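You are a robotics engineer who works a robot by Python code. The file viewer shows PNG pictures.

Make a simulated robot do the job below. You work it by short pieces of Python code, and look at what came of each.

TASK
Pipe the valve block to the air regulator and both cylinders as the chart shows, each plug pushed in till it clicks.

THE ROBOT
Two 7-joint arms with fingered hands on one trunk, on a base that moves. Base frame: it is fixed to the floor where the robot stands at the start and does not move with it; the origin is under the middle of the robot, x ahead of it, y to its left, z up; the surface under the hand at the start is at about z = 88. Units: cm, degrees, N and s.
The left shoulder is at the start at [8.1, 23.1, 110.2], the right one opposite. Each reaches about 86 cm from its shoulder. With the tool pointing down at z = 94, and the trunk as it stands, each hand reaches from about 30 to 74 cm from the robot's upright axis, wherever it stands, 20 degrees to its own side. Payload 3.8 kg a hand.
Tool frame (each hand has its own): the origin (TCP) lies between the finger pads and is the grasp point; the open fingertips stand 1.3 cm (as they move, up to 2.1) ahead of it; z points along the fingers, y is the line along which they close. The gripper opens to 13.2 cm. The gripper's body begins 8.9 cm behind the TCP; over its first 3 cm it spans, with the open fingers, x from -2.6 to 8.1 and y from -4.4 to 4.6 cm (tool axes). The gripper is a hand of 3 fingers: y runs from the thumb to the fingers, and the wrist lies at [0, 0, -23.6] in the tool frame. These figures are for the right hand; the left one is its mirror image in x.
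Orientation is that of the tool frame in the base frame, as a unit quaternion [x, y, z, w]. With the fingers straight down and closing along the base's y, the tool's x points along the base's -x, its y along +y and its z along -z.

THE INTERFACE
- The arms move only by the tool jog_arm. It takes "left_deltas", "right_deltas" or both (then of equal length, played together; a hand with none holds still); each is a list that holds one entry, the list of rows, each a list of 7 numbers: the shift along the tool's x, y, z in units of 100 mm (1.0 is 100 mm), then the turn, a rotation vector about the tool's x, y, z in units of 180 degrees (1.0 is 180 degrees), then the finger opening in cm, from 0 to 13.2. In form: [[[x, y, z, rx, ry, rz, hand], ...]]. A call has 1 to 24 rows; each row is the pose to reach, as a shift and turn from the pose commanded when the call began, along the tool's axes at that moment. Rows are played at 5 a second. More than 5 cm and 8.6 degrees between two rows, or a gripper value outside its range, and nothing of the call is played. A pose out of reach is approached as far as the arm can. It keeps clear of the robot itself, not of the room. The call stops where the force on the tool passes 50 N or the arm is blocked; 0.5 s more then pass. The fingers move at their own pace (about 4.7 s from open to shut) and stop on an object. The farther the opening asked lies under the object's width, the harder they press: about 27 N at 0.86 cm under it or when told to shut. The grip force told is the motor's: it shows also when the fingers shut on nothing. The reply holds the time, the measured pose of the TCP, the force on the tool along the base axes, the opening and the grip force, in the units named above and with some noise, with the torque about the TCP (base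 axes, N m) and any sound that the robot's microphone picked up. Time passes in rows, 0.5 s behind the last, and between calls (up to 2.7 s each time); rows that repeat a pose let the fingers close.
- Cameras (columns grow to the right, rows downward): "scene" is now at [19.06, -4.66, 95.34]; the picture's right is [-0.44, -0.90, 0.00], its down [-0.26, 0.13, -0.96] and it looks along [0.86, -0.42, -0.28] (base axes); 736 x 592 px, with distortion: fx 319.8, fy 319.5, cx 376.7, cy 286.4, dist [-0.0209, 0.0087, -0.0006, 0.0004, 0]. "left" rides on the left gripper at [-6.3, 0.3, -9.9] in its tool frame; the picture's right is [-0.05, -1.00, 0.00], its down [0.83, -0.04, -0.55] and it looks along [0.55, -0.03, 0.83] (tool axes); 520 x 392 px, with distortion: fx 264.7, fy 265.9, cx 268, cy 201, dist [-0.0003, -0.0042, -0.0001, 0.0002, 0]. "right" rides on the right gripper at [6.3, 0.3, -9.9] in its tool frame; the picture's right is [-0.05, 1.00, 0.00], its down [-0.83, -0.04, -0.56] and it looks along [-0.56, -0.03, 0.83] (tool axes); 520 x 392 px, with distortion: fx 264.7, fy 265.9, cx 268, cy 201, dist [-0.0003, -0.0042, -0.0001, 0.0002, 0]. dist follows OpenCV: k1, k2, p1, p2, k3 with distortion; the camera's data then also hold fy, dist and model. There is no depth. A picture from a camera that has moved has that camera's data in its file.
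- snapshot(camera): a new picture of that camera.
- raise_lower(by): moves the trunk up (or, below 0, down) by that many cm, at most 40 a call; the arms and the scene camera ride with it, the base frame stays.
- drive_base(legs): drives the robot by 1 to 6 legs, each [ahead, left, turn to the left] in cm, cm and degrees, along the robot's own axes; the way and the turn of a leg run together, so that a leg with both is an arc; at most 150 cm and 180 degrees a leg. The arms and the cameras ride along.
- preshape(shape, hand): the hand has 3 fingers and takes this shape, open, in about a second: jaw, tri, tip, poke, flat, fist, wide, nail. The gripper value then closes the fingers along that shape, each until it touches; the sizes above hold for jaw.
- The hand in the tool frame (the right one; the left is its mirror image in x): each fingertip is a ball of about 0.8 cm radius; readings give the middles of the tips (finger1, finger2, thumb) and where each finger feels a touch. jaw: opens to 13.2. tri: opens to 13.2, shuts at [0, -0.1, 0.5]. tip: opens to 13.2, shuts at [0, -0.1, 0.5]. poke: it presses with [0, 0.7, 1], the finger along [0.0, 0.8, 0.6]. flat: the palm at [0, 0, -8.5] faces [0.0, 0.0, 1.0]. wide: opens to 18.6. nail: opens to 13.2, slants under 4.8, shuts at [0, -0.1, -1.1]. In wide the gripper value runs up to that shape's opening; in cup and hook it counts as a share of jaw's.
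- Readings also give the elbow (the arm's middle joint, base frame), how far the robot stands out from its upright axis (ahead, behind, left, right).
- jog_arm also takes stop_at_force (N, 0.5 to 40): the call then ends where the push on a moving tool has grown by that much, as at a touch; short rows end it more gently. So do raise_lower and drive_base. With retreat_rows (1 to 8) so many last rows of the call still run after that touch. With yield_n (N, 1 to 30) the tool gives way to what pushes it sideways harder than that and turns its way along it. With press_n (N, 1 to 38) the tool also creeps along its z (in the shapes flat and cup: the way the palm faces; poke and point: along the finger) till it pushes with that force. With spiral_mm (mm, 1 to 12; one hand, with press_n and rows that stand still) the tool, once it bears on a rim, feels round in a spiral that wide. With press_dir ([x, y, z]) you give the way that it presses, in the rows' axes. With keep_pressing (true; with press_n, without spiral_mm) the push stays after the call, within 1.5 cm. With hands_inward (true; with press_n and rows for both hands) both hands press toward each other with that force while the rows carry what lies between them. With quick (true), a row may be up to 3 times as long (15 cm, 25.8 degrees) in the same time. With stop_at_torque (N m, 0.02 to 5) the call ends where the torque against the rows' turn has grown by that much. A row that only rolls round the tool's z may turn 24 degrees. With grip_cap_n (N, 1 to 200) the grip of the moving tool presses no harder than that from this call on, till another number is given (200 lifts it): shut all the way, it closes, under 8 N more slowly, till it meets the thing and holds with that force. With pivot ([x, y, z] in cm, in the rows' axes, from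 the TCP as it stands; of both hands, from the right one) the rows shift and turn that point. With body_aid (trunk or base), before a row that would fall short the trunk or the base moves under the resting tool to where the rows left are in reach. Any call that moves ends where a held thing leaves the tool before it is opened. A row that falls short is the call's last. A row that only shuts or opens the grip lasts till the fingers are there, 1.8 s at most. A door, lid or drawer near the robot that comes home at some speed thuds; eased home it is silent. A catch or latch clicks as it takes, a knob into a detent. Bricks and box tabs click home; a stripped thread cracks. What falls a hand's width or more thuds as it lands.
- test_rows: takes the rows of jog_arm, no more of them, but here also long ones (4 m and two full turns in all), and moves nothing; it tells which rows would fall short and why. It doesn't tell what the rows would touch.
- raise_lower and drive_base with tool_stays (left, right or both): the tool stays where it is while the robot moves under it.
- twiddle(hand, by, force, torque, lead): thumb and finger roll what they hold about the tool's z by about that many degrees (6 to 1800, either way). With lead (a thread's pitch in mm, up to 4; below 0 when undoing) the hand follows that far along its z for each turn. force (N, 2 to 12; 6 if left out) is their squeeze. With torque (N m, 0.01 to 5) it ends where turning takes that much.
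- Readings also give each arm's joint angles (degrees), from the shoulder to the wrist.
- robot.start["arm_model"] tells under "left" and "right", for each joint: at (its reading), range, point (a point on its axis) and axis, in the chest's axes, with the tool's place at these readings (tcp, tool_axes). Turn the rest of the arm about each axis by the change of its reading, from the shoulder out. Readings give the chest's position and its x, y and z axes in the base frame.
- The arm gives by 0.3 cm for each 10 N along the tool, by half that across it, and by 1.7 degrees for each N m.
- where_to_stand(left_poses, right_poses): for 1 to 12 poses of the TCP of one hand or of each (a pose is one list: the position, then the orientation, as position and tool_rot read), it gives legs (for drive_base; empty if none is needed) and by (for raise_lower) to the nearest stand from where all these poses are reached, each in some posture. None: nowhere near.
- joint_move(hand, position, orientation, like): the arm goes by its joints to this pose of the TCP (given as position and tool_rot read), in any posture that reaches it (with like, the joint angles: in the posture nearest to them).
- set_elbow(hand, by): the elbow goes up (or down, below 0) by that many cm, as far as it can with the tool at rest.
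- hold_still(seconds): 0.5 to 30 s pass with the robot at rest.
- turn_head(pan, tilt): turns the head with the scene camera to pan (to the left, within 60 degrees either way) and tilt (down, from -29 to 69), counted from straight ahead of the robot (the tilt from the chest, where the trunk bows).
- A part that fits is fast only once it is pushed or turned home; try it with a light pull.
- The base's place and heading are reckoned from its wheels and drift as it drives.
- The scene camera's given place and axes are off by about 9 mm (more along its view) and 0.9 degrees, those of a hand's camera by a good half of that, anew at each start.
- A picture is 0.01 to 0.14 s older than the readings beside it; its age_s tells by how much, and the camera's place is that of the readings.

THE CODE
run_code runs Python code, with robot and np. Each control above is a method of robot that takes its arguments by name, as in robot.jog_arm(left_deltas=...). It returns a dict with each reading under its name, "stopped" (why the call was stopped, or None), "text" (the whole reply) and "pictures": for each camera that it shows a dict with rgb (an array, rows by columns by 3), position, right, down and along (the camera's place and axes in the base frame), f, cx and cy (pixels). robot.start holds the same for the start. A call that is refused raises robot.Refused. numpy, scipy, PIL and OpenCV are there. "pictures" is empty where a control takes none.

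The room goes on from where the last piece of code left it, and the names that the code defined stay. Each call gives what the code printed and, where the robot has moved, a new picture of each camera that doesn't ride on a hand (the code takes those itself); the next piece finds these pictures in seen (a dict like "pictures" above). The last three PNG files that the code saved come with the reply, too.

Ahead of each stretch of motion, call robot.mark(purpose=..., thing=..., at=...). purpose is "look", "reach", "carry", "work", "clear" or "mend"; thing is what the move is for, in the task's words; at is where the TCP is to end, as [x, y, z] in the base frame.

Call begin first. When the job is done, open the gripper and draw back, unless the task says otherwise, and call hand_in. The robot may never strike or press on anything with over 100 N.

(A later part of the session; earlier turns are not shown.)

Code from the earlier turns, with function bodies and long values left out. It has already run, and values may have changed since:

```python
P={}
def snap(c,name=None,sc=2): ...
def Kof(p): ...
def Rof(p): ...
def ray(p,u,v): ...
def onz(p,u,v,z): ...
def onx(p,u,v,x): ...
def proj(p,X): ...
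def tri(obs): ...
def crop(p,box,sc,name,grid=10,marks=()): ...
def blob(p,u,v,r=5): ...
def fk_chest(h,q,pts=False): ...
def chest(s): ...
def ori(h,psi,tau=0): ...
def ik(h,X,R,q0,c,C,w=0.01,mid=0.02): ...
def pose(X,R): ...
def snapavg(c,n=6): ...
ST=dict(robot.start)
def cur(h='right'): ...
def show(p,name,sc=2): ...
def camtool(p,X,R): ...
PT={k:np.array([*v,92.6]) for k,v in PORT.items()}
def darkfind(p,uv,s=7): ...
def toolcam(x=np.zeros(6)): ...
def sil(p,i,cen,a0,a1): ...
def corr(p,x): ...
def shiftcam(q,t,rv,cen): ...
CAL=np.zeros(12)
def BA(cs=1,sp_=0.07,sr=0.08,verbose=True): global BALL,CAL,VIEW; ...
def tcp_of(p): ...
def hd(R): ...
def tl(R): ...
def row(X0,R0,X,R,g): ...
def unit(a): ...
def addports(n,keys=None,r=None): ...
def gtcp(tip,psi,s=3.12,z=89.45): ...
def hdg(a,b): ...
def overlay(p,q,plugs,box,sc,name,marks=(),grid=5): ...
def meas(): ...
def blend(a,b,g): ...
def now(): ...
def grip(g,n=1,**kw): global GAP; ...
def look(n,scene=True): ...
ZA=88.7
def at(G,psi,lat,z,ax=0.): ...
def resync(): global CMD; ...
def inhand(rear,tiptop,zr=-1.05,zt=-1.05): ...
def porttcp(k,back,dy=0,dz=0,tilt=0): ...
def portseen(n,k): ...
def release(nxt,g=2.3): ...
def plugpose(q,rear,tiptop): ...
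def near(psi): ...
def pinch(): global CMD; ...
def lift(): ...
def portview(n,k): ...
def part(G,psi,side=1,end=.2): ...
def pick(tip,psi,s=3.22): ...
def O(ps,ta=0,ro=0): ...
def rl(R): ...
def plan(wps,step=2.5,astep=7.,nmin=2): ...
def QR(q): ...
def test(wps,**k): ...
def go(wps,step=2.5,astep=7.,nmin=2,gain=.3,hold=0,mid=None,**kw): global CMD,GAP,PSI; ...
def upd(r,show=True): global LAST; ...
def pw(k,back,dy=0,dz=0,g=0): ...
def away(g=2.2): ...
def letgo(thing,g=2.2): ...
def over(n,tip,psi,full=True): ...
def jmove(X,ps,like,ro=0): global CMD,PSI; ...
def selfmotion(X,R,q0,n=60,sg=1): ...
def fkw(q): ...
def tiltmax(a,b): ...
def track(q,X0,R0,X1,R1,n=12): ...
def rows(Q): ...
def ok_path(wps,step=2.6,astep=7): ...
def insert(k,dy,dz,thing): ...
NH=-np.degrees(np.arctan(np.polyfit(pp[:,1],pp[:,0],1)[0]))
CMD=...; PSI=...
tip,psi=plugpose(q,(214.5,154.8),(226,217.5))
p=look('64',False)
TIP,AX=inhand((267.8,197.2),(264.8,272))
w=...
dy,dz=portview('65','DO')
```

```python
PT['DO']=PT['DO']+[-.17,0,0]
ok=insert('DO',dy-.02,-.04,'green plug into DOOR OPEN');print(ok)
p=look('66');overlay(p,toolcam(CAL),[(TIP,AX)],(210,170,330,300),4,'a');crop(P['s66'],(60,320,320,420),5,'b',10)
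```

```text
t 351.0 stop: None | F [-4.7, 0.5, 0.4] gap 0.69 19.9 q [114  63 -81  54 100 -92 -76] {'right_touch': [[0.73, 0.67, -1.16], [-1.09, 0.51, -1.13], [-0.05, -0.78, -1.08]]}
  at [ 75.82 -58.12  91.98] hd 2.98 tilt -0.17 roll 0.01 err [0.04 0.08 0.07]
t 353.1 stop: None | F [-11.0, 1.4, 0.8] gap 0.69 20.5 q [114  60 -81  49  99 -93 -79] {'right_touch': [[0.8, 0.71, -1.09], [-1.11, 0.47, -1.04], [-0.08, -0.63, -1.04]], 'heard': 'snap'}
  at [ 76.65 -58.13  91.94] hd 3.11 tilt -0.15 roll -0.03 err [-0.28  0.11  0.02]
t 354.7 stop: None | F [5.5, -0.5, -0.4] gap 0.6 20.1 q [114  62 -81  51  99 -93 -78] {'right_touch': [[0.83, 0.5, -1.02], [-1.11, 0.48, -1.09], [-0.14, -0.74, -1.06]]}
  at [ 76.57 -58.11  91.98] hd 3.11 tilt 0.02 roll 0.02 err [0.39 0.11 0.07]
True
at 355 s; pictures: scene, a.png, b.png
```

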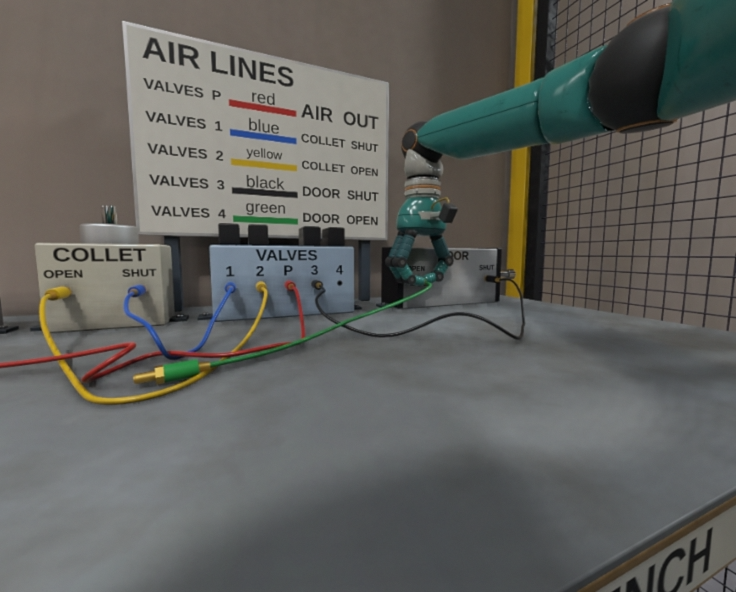

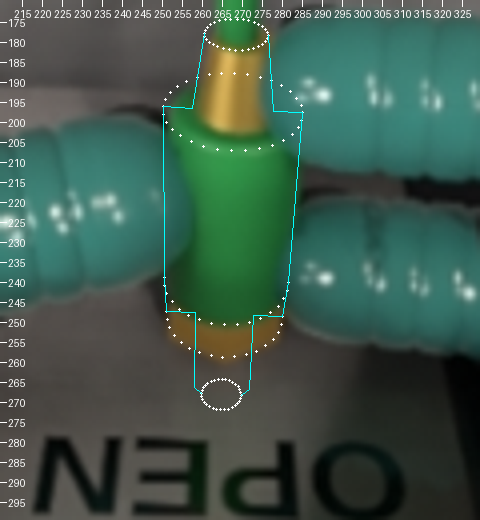

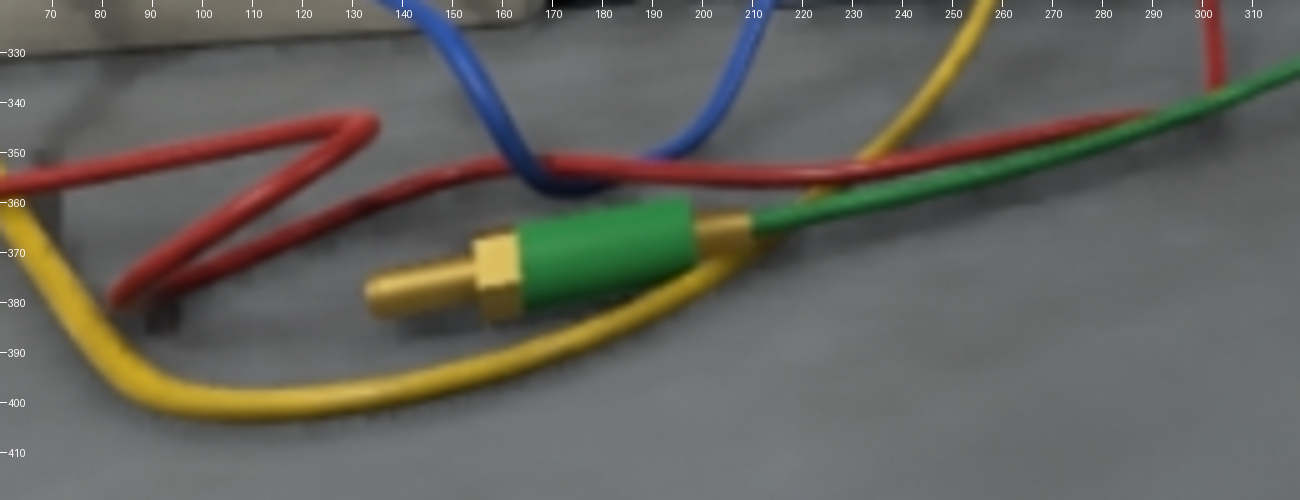

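```python
qs=corr(P['s66'],CAL);r_=onz(qs,198,367,ZA);t_=onz(qs,133,378.5,ZA);psi=hdg(t_,r_);print(r_,t_,psi,np.linalg.norm(t_-r_))
tip=(t_+r_+4.1*unit(psi))/2;G=tip-3.22*unit(psi)
w=away()+[([64,-41,98],65,0,2.5),(at(G,psi,0,96,-2.5),psi-6,0,2.5),(at(G,psi,0,92.5),psi,0,2.5)]
if ok_path(w+[(at(G,psi,0,87.6),psi,0,2.5)]):
    letgo('green plug in DOOR OPEN')
    robot.mark(purpose='reach',thing='second green plug',at=at(G,psi,0,87.6).tolist())
    go(w,step=2.6,astep=7.5);q=over('67',tip,psi)
```

```text
[ 58.17 -25.68  88.7 ] [ 57.38 -21.6   88.7 ] 100.86048301129296 4.160918106173228
29 rows every row is in reach
t 356.6 stop: None | F [-0.4, 0.7, -0.4] gap 2.25 0.1 q [114  61 -81  50  99 -93 -78] {'right_mean force': [0.02, -0.28, 0.11]}
  tips [[1.21, 1.92, -0.95], [-1.16, 2.03, -1.11], [0.01, -2.15, -1.16]]
t 361.9 stop: None | F [0.7, 0.3, 0.6] gap 2.42 0.0 q [ 119   44  -74   99  100  -92 -110] {}
  at [ 58.03 -24.79  92.49] hd 101.15 tilt -0.02 roll -0.01 err [ 0.04  0.   -0.01]
at 362 s; pictures: scene, a.png, b.png
```

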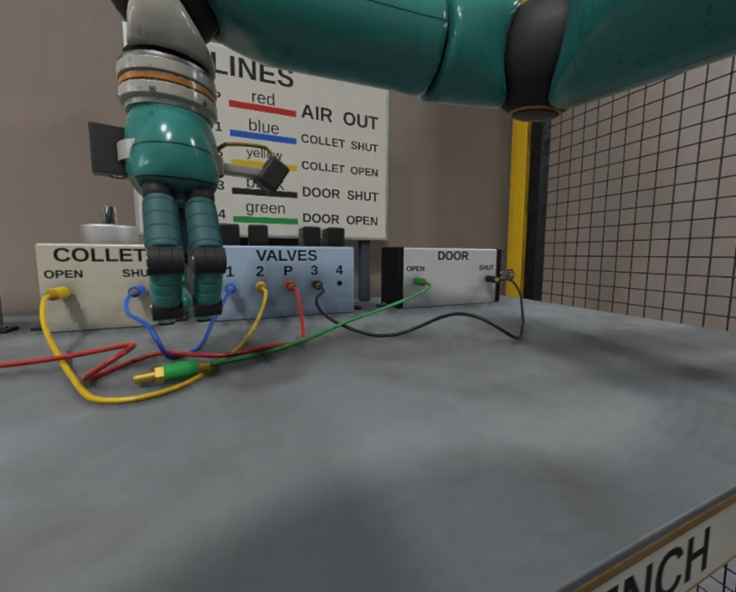

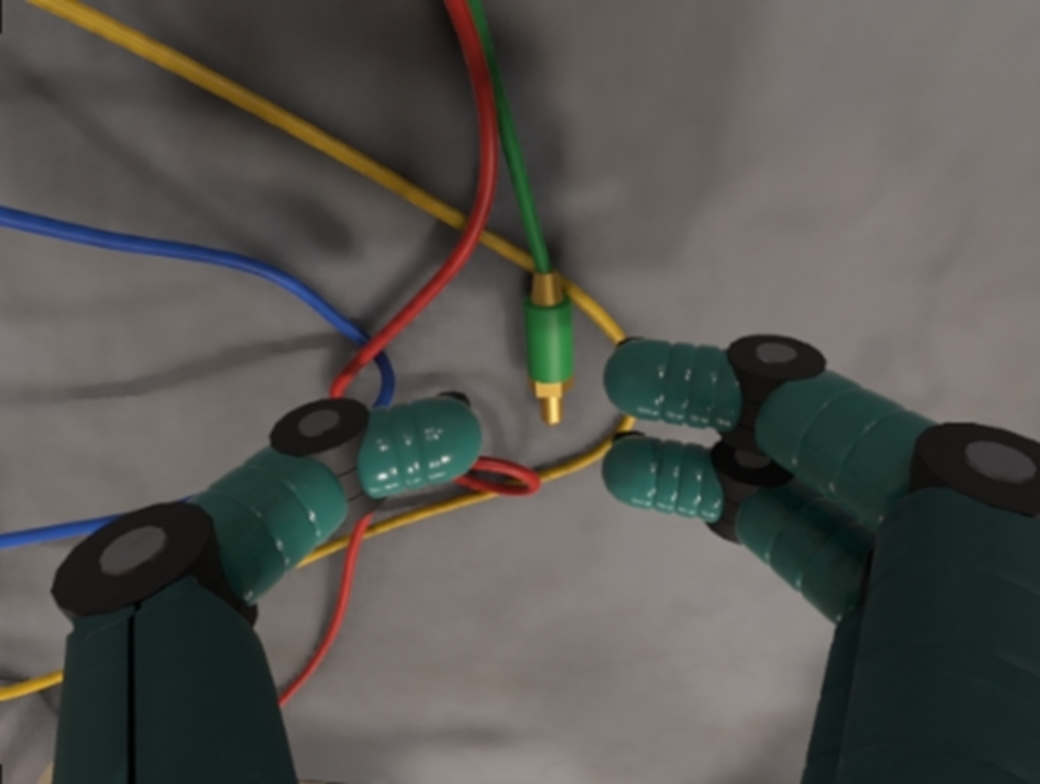

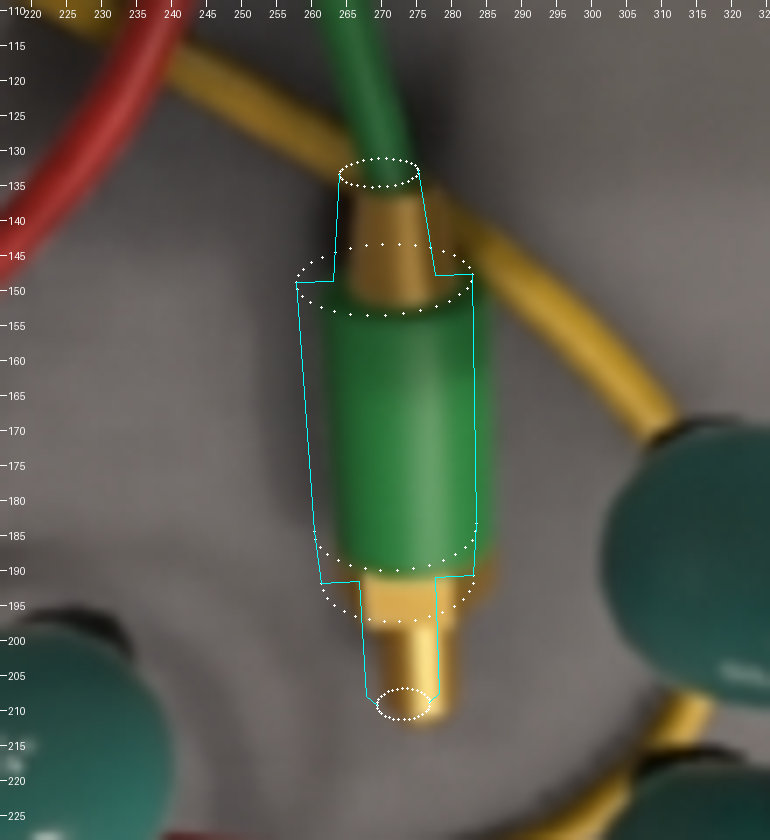

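```python
tip,psi=plugpose(q,(273,149.7),(275.6,212));G=tip-3.22*unit(psi)
for uv in[(240,118),(263,131),(285,146),(298,157),(309,169),(314,210),(298,227),(275,236)]:
    d=onz(q,*uv,88.22)-G;print('(%.2f %.2f)'%(d@unit(psi),d@unit(psi+90)),end=' ')
print()
go([(at(G,psi,-.02,89.3),psi,0,2.0),(at(G,psi,-.05,87.62),psi,0,2.0)],step=.5,stop_at_force=6)
print(ST['right_fingertips'])
p=look('68',False);overlay(p,corr(p,CAL),[(tip,unit(psi))],(130,120,400,310),4,'a',grid=10)
```

```text
len 4.07 psi 101.0 tip [ 57.23 -21.58  88.7 ]
(-2.53 -1.68) (-1.77 -0.50) (-0.85 0.68) (-0.14 1.43) (0.67 2.09) (3.70 2.53) (5.10 1.50) (5.84 -0.11) 
t 364.4 stop: None | F [-0.9, -1.0, 3.9] gap 2.13 0.1 q [ 116   44  -77  100   96  -88 -109] {}
  at [ 57.82 -24.8   87.84] hd 101.14 tilt 0.07 roll -0.00 err [-0.07 -0.07  0.22]
[[1.22, 1.84, -1.17], [-1.18, 1.91, -1.14], [-0.02, -1.87, -1.21]]
at 365 s; pictures: scene, a.png
```

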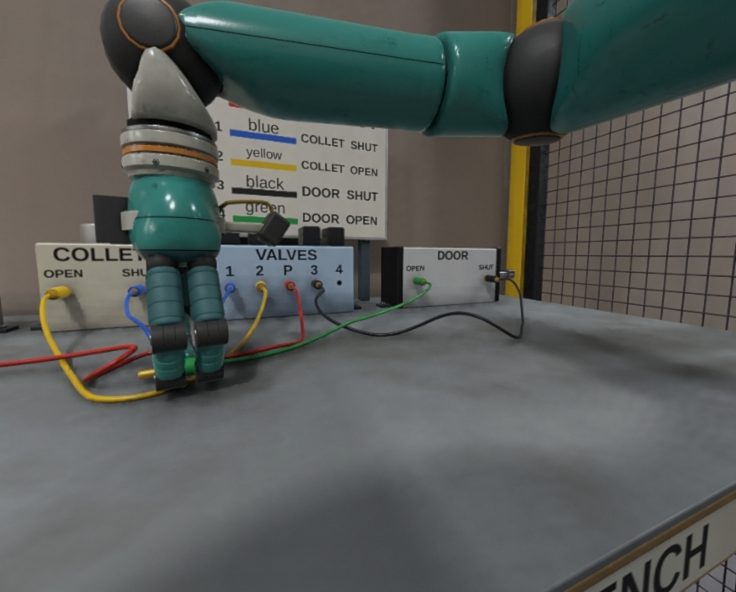

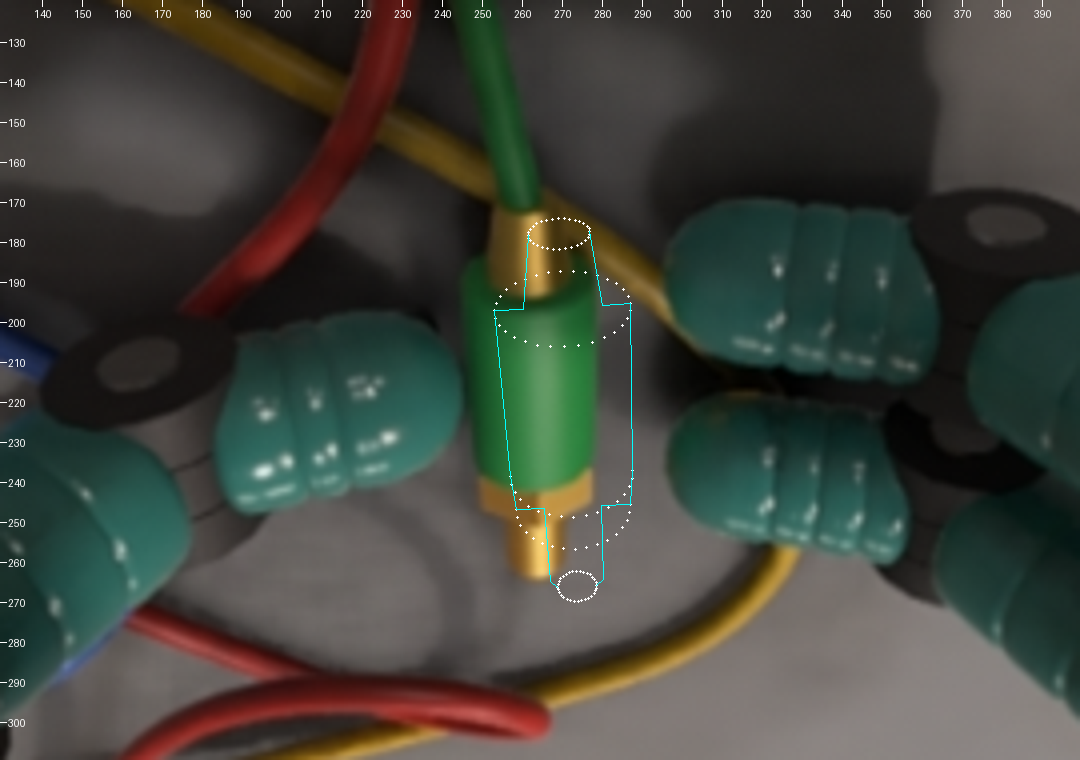

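```python
q=corr(p,CAL);tip,psi=plugpose(q,(261.3,188.5),(263.5,264));G=tip-3.22*unit(psi)
for uv in[(235,156),(270,175),(285,186),(298,197),(305,204),(327,258),(312,275)]:
    d=onz(q,*uv,88.22)-G;print('(%.2f %.2f)'%(d@unit(psi),d@unit(psi+90)),end=' ')
print()
go([(CMD[0]+[0,0,.5],PSI,0,2.0),(at(G,psi,0,88.15),psi,0,1.55),(at(G,psi,0,87.6),psi,0,1.55)],step=.25,stop_at_force=9)
print(ST['right_fingertips'])
p=look('69',False);overlay(p,corr(p,CAL),[(tip,unit(psi))],(170,140,370,300),5,'a',grid=10)
```

```text
len 4.06 psi 98.9 tip [ 57.78 -21.89  88.7 ]
(-2.05 -1.00) (-1.20 0.35) (-0.67 0.97) (-0.12 1.54) (0.25 1.86) (3.59 3.20) (4.87 2.54) 
t 367.0 stop: None | F [0.8, 0.7, 2.5] gap 1.51 0.1 q [ 116   44  -77  100   96  -88 -108] {'right_touch': [[1.26, 1.69, -0.28], None, None]}
  at [ 58.27 -25.03  87.75] hd 99.01 tilt 0.08 roll 0.13 err [-0.01  0.05  0.15]
[[1.21, 1.56, -1.03], [-1.22, 1.51, -1.12], [0.01, -1.67, -1.17]]
at 367 s; pictures: scene, a.png
```

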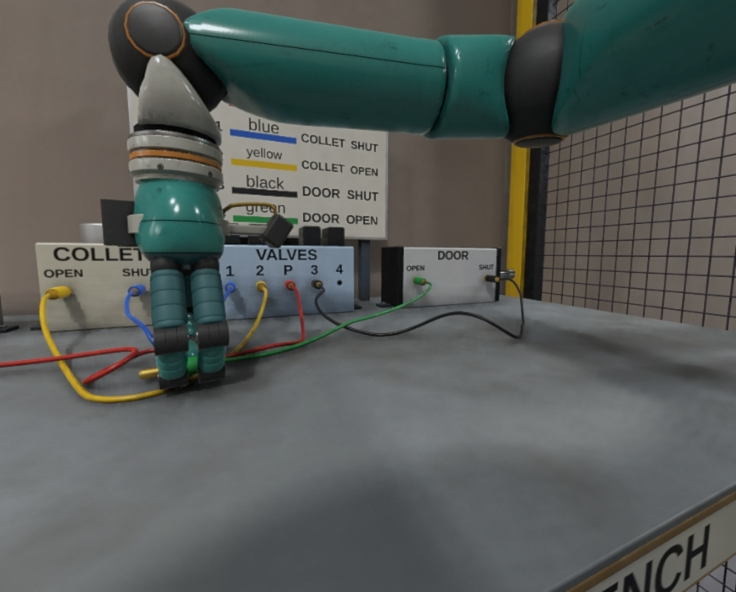

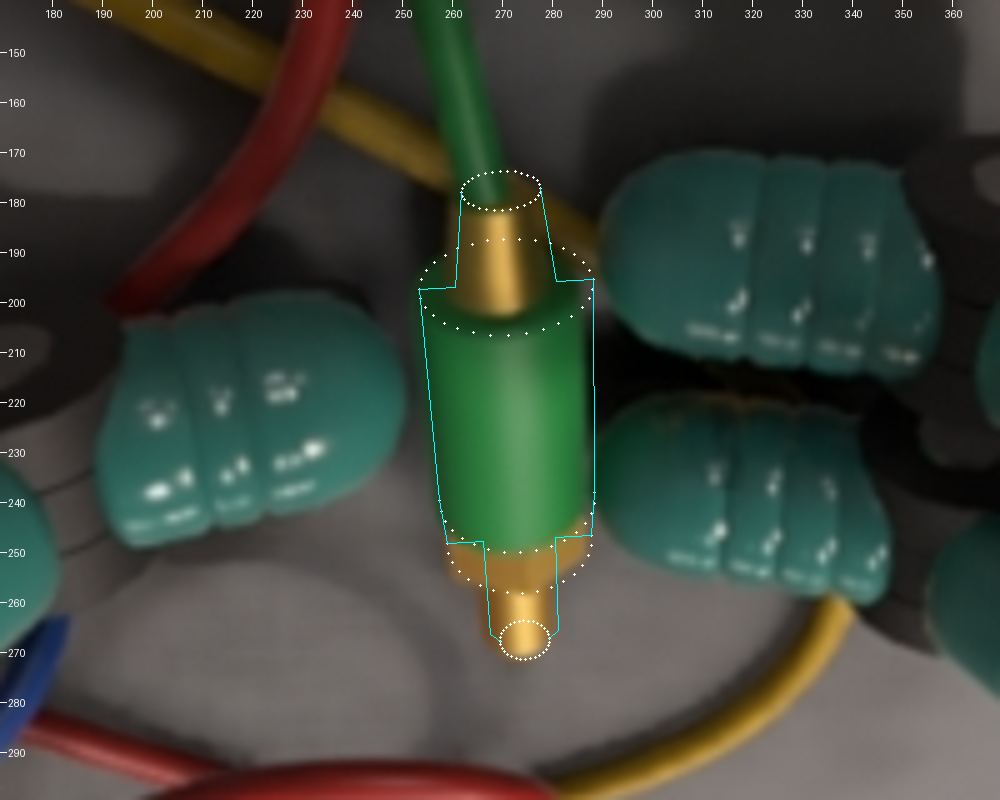

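```python
c_=CMD;grip(0,2,press_n=4,grip_cap_n=5);CMD=(np.array([c_[0][0],c_[0][1],meas()[0][2]-.1]),c_[1])
ROLL=20
robot.mark(purpose='carry',thing='green plug to VALVES 4',at=pw('V4',1)[0].tolist())
go([(CMD[0]+[0,0,1.2],PSI,0,0)],step=.5)
p=look('70');overlay(p,toolcam(CAL),[(TIP,AX)],(180,140,360,300),5,'a',grid=10);crop(P['s70'],(80,320,280,420),5,'b',10)
```

```text
t 368.2 stop: None | F [-0.7, 0.3, 1.3] gap 0.96 4.7 q [ 116   44  -77  100   96  -88 -108] {'right_mean force': [-1.75, 0.42, 2.58], 'right_touch': [[1.12, 0.91, -0.75], [-1.15, 0.55, -1.17], [-0.13, -0.75, -1.08]]}
  tips [[1.18, 1.22, -1.05], [-1.16, 1.2, -1.16], [0.01, -1.41, -1.17]]
t 369.3 stop: None | F [-0.9, 0.2, 0.7] gap 0.96 5.1 q [ 116   44  -76  100   97  -89 -108] {'right_touch': [[0.94, 0.53, -0.92], [-1.1, 0.65, -1.13], [-0.12, -0.64, -1.08]]}
  at [ 58.32 -25.12  88.84] hd 98.89 tilt 0.06 roll 0.19 err [ 0.04 -0.07 -0.02]
at 369 s; pictures: scene, a.png, b.png
```

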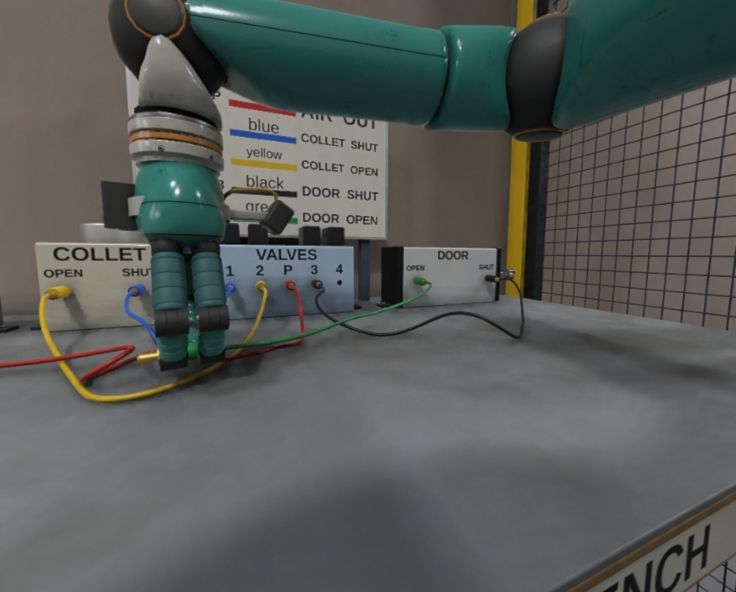

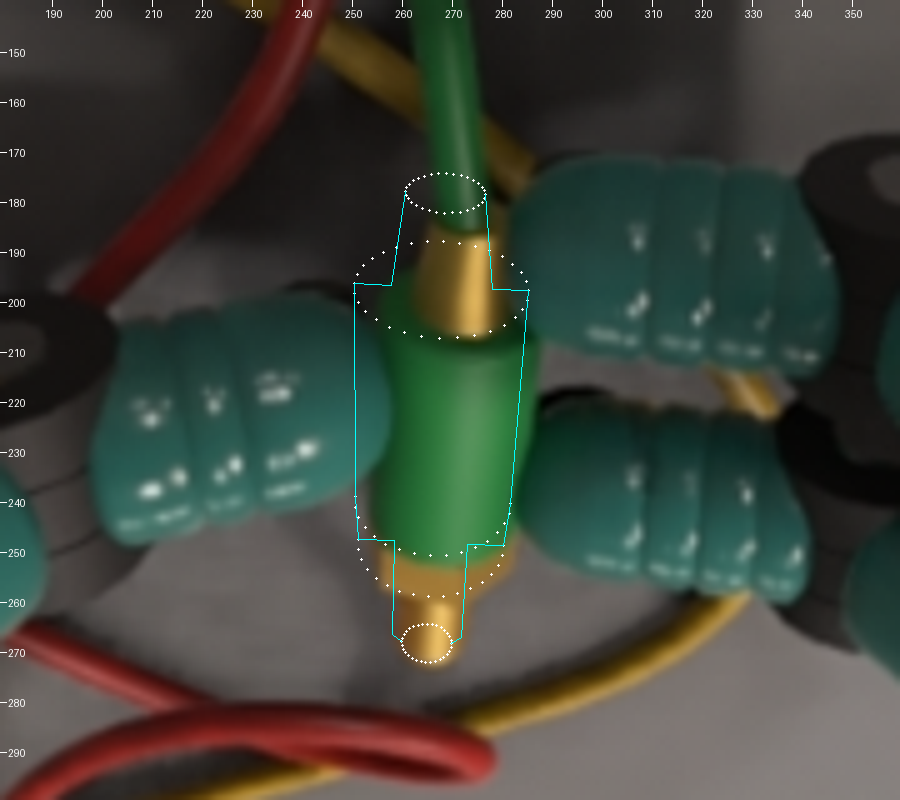

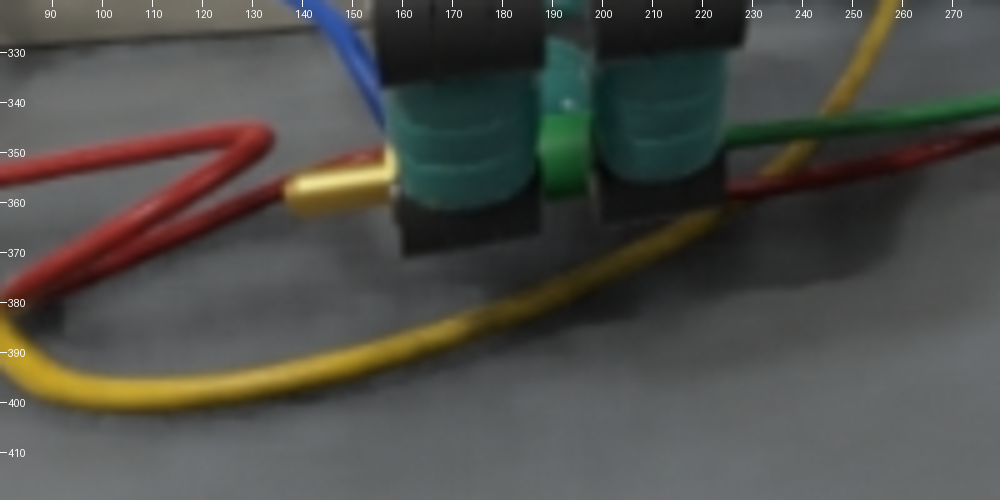

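```python
go([([57,-27,91],95,0,0),([55,-34,91],85,0,0)],step=1.2,astep=4)
if not LAST['stopped']:go([([55,-35,92],82,0,0)],step=.35,astep=2,grip_cap_n=20)
p=look('71');overlay(p,toolcam(CAL),[(TIP,AX)],(220,165,320,285),7,'a')
s=P['s71'];qs=corr(s,CAL);X,R=p['est'];u,v=proj(qs,X+R@[-1,0,-1]).astype(int)
overlay(s,qs,[(X+R@TIP,R@AX)],(u-50,v-30,u+50,v+25),10,'b',marks=proj(qs,X+p['tips']@R.T))
```

```text
t 371.7 stop: None | F [0.0, 0.4, -0.3] gap 0.96 5.0 q [114  61 -74 115 100 -89 -95] {'right_touch': [[1.1, 0.66, -0.97], [-1.11, 0.59, -1.1], [-0.17, -0.66, -1.12]]}
  at [ 55.08 -34.1   90.85] hd 85.17 tilt 0.15 roll -0.20 err [ 0.08 -0.1  -0.15]
t 373.2 stop: None | F [-0.4, 0.4, -0.6] gap 0.72 19.6 q [115  63 -73 116 101 -90 -93] {'right_touch': [[1.05, 0.43, -1.13], [-1.14, 0.52, -1.12], [-0.04, -0.65, -1.08]]}
  at [ 55.05 -34.92  92.02] hd 81.92 tilt 0.23 roll -0.18 err [0.05 0.08 0.02]
at 373 s; pictures: scene, a.png, b.png
```

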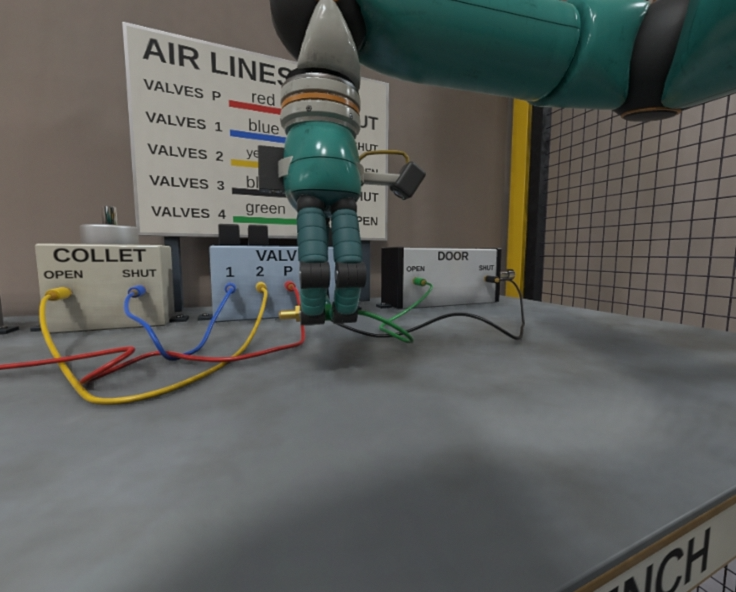

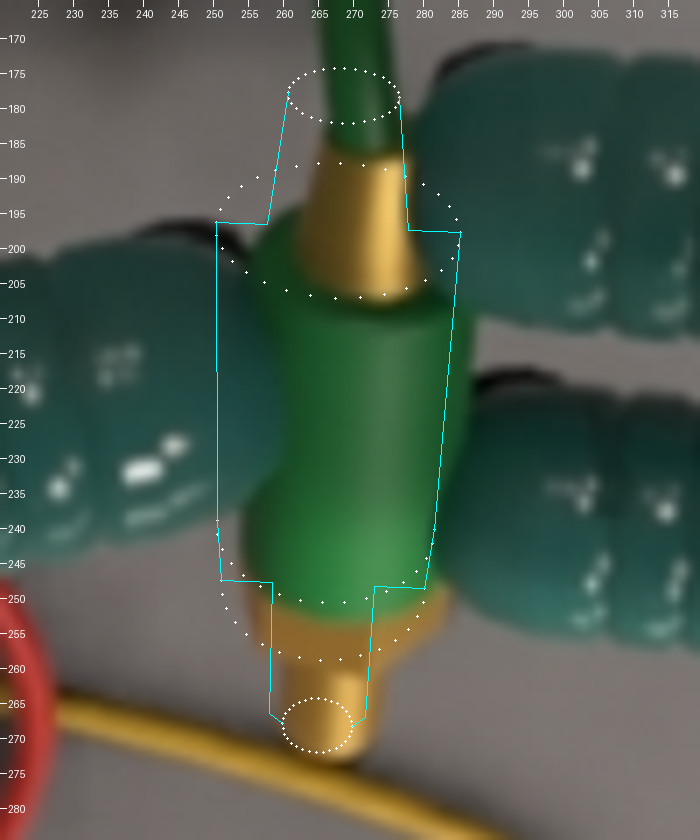

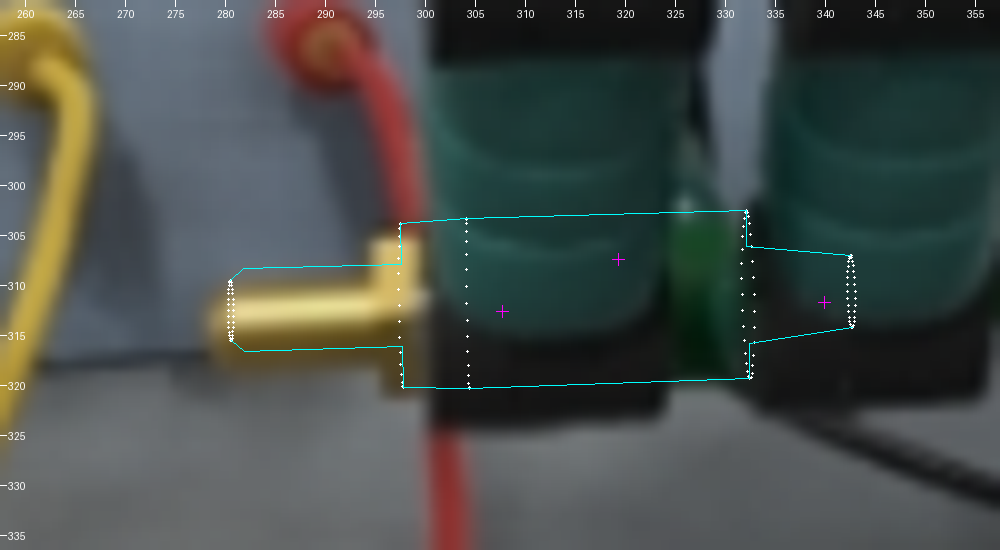

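```python
import inspect
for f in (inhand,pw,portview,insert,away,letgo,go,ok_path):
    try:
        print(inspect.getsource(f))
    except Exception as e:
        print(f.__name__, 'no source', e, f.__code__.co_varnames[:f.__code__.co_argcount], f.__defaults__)
print('old',TIP,AX)
TIP,AX=inhand((271.5,202.5),(266.7,273.5),-1.05,-0.93)
print('new',TIP,AX,ROLL)
look('71b')
overlay(P['r71b'],toolcam(CAL),[(TIP,AX)],(200,160,340,310),6,'a.png')
show(P['s71b'],'b.png',1.5)
w=[([60,-42,96.5],45,0,0,8),([68,-45,96],12,0,0,17),pw('V4',3.5,-.5,.7),pw('V4',.9,0)]
print(w)
print(ok_path(w+[pw('V4',-1.8)]))
```

```text
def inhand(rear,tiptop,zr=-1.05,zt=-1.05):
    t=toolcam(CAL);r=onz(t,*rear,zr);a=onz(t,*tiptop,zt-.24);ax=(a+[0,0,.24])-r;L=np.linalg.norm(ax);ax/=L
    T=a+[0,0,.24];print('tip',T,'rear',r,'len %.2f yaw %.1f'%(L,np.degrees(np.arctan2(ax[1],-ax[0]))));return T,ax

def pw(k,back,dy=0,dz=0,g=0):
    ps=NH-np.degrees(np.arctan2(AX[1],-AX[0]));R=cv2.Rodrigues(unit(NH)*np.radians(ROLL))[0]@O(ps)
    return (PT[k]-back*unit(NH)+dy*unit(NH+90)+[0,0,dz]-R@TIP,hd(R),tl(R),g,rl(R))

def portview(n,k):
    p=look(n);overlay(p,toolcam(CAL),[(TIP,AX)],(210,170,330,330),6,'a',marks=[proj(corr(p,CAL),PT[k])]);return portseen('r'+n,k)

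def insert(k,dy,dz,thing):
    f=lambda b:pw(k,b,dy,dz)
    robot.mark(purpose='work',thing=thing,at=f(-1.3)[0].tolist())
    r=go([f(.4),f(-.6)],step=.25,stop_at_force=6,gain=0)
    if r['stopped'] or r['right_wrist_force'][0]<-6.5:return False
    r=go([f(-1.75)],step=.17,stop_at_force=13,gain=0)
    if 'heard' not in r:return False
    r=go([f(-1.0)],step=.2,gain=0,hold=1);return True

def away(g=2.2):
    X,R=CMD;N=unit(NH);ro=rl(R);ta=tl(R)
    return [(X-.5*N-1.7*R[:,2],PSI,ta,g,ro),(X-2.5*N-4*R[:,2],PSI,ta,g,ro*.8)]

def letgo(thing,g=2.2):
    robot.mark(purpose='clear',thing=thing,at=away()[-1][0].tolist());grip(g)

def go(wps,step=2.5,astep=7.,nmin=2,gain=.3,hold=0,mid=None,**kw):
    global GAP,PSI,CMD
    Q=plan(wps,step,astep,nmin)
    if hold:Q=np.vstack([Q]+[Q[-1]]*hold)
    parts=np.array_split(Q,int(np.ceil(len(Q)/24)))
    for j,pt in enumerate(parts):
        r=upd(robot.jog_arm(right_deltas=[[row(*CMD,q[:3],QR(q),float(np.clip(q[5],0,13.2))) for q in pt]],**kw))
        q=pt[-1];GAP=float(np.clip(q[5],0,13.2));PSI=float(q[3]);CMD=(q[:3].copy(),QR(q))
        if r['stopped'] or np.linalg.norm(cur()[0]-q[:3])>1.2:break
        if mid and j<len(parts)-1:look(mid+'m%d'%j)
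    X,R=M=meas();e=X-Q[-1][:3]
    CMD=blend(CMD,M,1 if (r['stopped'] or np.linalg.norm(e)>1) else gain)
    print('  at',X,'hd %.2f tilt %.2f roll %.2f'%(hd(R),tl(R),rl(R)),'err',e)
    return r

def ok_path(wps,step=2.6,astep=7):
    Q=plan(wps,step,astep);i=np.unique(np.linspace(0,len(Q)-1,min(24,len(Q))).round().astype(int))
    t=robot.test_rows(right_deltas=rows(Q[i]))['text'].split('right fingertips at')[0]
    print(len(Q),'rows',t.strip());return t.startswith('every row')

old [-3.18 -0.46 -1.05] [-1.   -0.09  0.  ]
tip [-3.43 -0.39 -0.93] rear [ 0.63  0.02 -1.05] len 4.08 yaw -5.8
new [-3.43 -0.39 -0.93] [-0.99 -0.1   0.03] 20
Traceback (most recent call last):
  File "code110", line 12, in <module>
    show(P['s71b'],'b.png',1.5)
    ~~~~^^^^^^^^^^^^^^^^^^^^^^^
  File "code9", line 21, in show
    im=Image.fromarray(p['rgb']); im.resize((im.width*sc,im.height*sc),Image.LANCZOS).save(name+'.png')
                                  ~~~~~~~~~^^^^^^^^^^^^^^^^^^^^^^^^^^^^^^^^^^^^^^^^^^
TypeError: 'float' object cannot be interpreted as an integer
at 373 s; pictures: a.png.png
```

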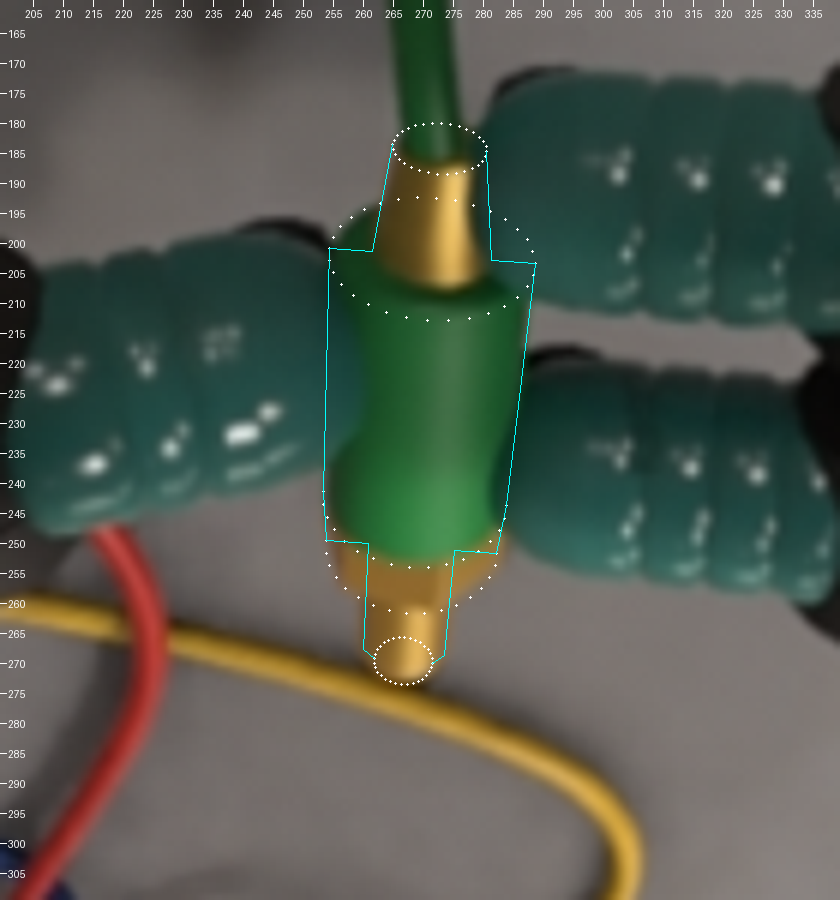

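```python
show(P['s71b'],'b',2)
show(P['r71b'],'c',2)
w=[([60,-42,96.5],45,0,0,8),([68,-45,96],12,0,0,17),pw('V4',3.5,-.5,.7),pw('V4',.9,0)]
for x in w: print(x)
print(ok_path(w+[pw('V4',-1.8)]))
print(NH,{k:np.round(v,2) for k,v in PT.items()})
```

```text
([60, -42, 96.5], 45, 0, 0, 8)
([68, -45, 96], 12, 0, 0, 17)
(array([ 72.08, -44.39,  92.86]), np.float64(3.43719797747476), np.float64(1.9643762551637227), 0, np.float64(19.907229291211806))
(array([ 74.7 , -43.98,  92.16]), np.float64(3.43719797747476), np.float64(1.9643762551637227), 0, np.float64(19.907229291211806))
16 rows every row is in reach
True
-1.9700199931200661 {'AIR': array([80.64,  1.57, 93.07]), 'CO': array([ 80.24, -10.13,  93.06]), 'CS': array([ 79.95, -17.72,  93.05]), 'V1': array([ 79.59, -28.44,  93.04]), 'V2': array([ 79.44, -32.44,  93.03]), 'VP': array([ 79.32, -36.46,  93.02]), 'V3': array([ 79.17, -40.46,  93.02]), 'V4': array([ 79.04, -44.48,  93.01]), 'DO': array([ 78.38, -58.52,  93.  ]), 'DS': array([ 78.02, -74.63,  92.98]), 'y1t': array([ 65.77, -11.5 ,  88.81]), 'y1b': array([61.67, -8.74, 88.73]), 'y2t': array([ 63.6 , -14.83,  88.82]), 'y2b': array([ 59.48, -12.06,  88.68])}
at 373 s; pictures: scene, b.png, c.png
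```

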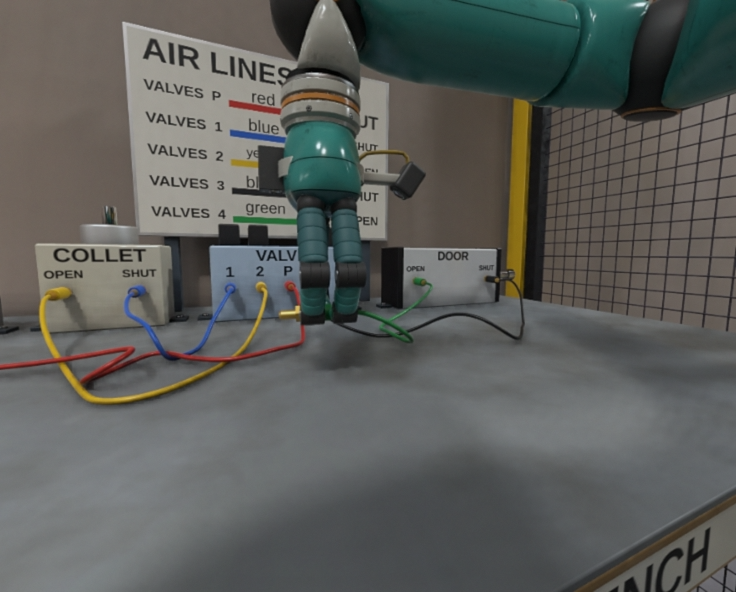

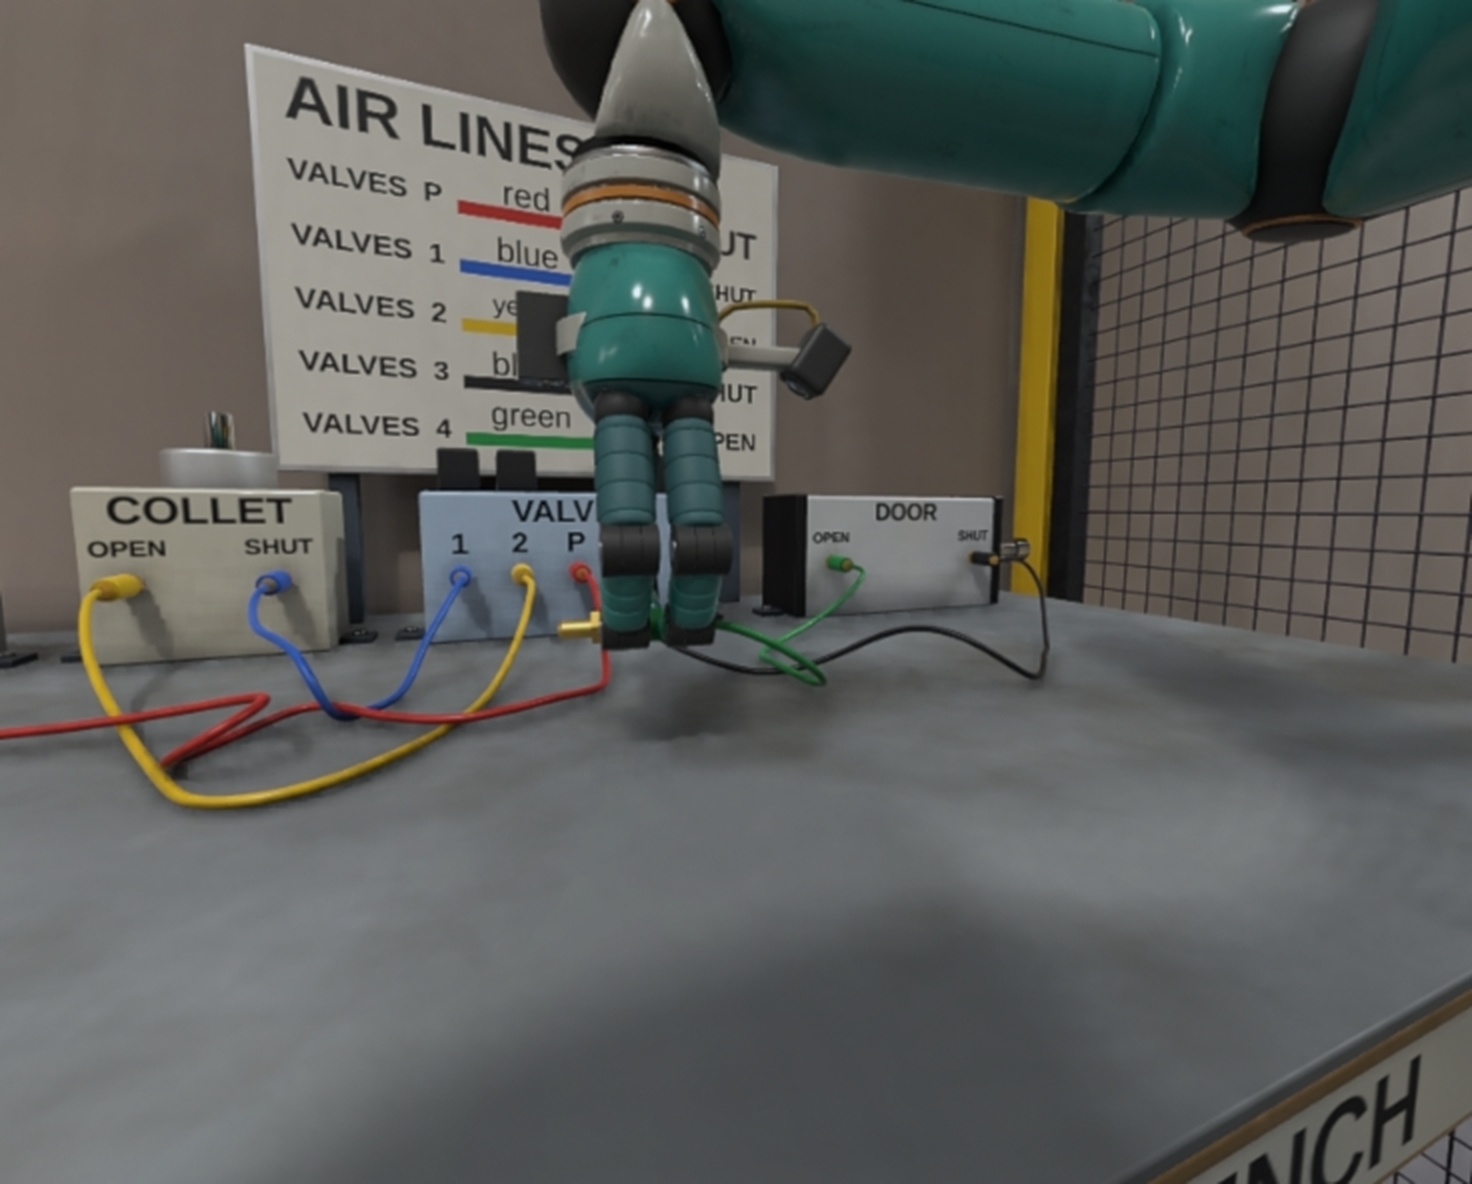

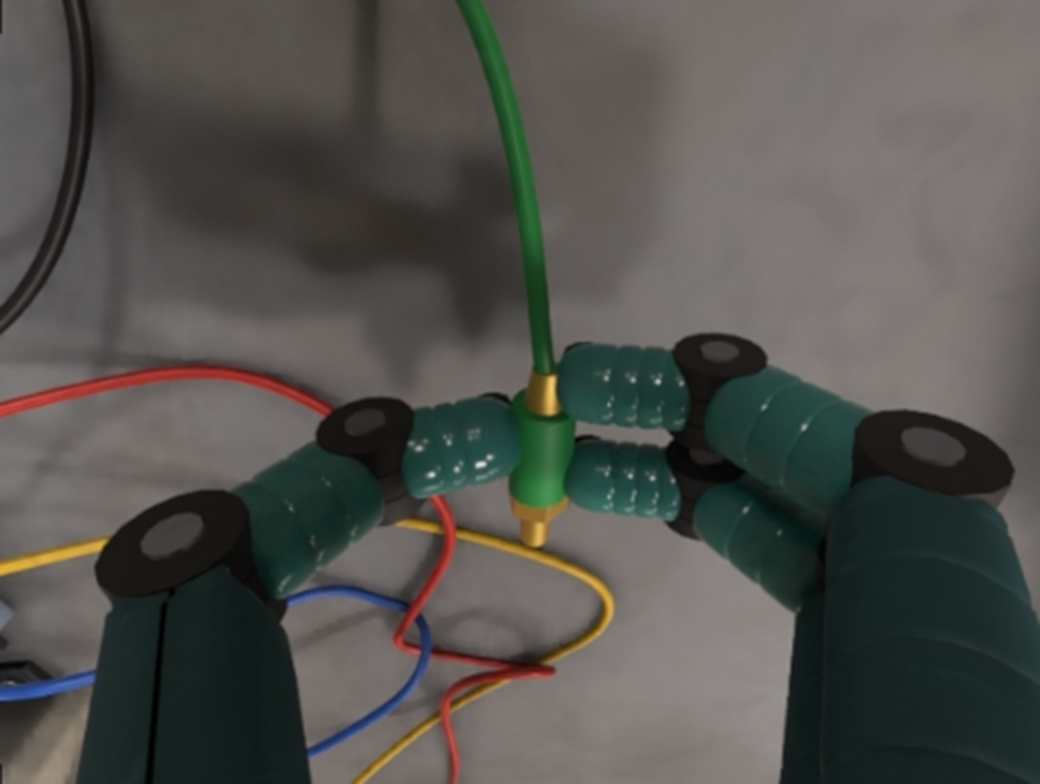

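```python
robot.mark(purpose='carry',thing='green plug to VALVES 4',at=w[-1][0].tolist())
r=go(w,step=2,astep=6.5)
dy,dz=portview('72','V4');print(dy,dz)
show(P['r72'],'c',2)
```

```text
t 377.1 stop: None | F [-0.2, 1.1, -0.3] gap 0.7 19.9 q [111  62 -75  65 113 -82 -66] {'right_touch': [[1.11, 0.59, -1.13], [-1.14, 0.54, -1.11], [-0.17, -0.55, -1.01]]}
  at [ 74.77 -43.96  92.05] hd 3.36 tilt 1.93 roll 19.53 err [ 0.07  0.02 -0.11]
port px [266.61 281.48] pred [266.11 282.04] dy 0.03 dz -0.00
0.03277658845214474 -0.0028511478804205126
at 377 s; pictures: scene, a.png, c.png
```

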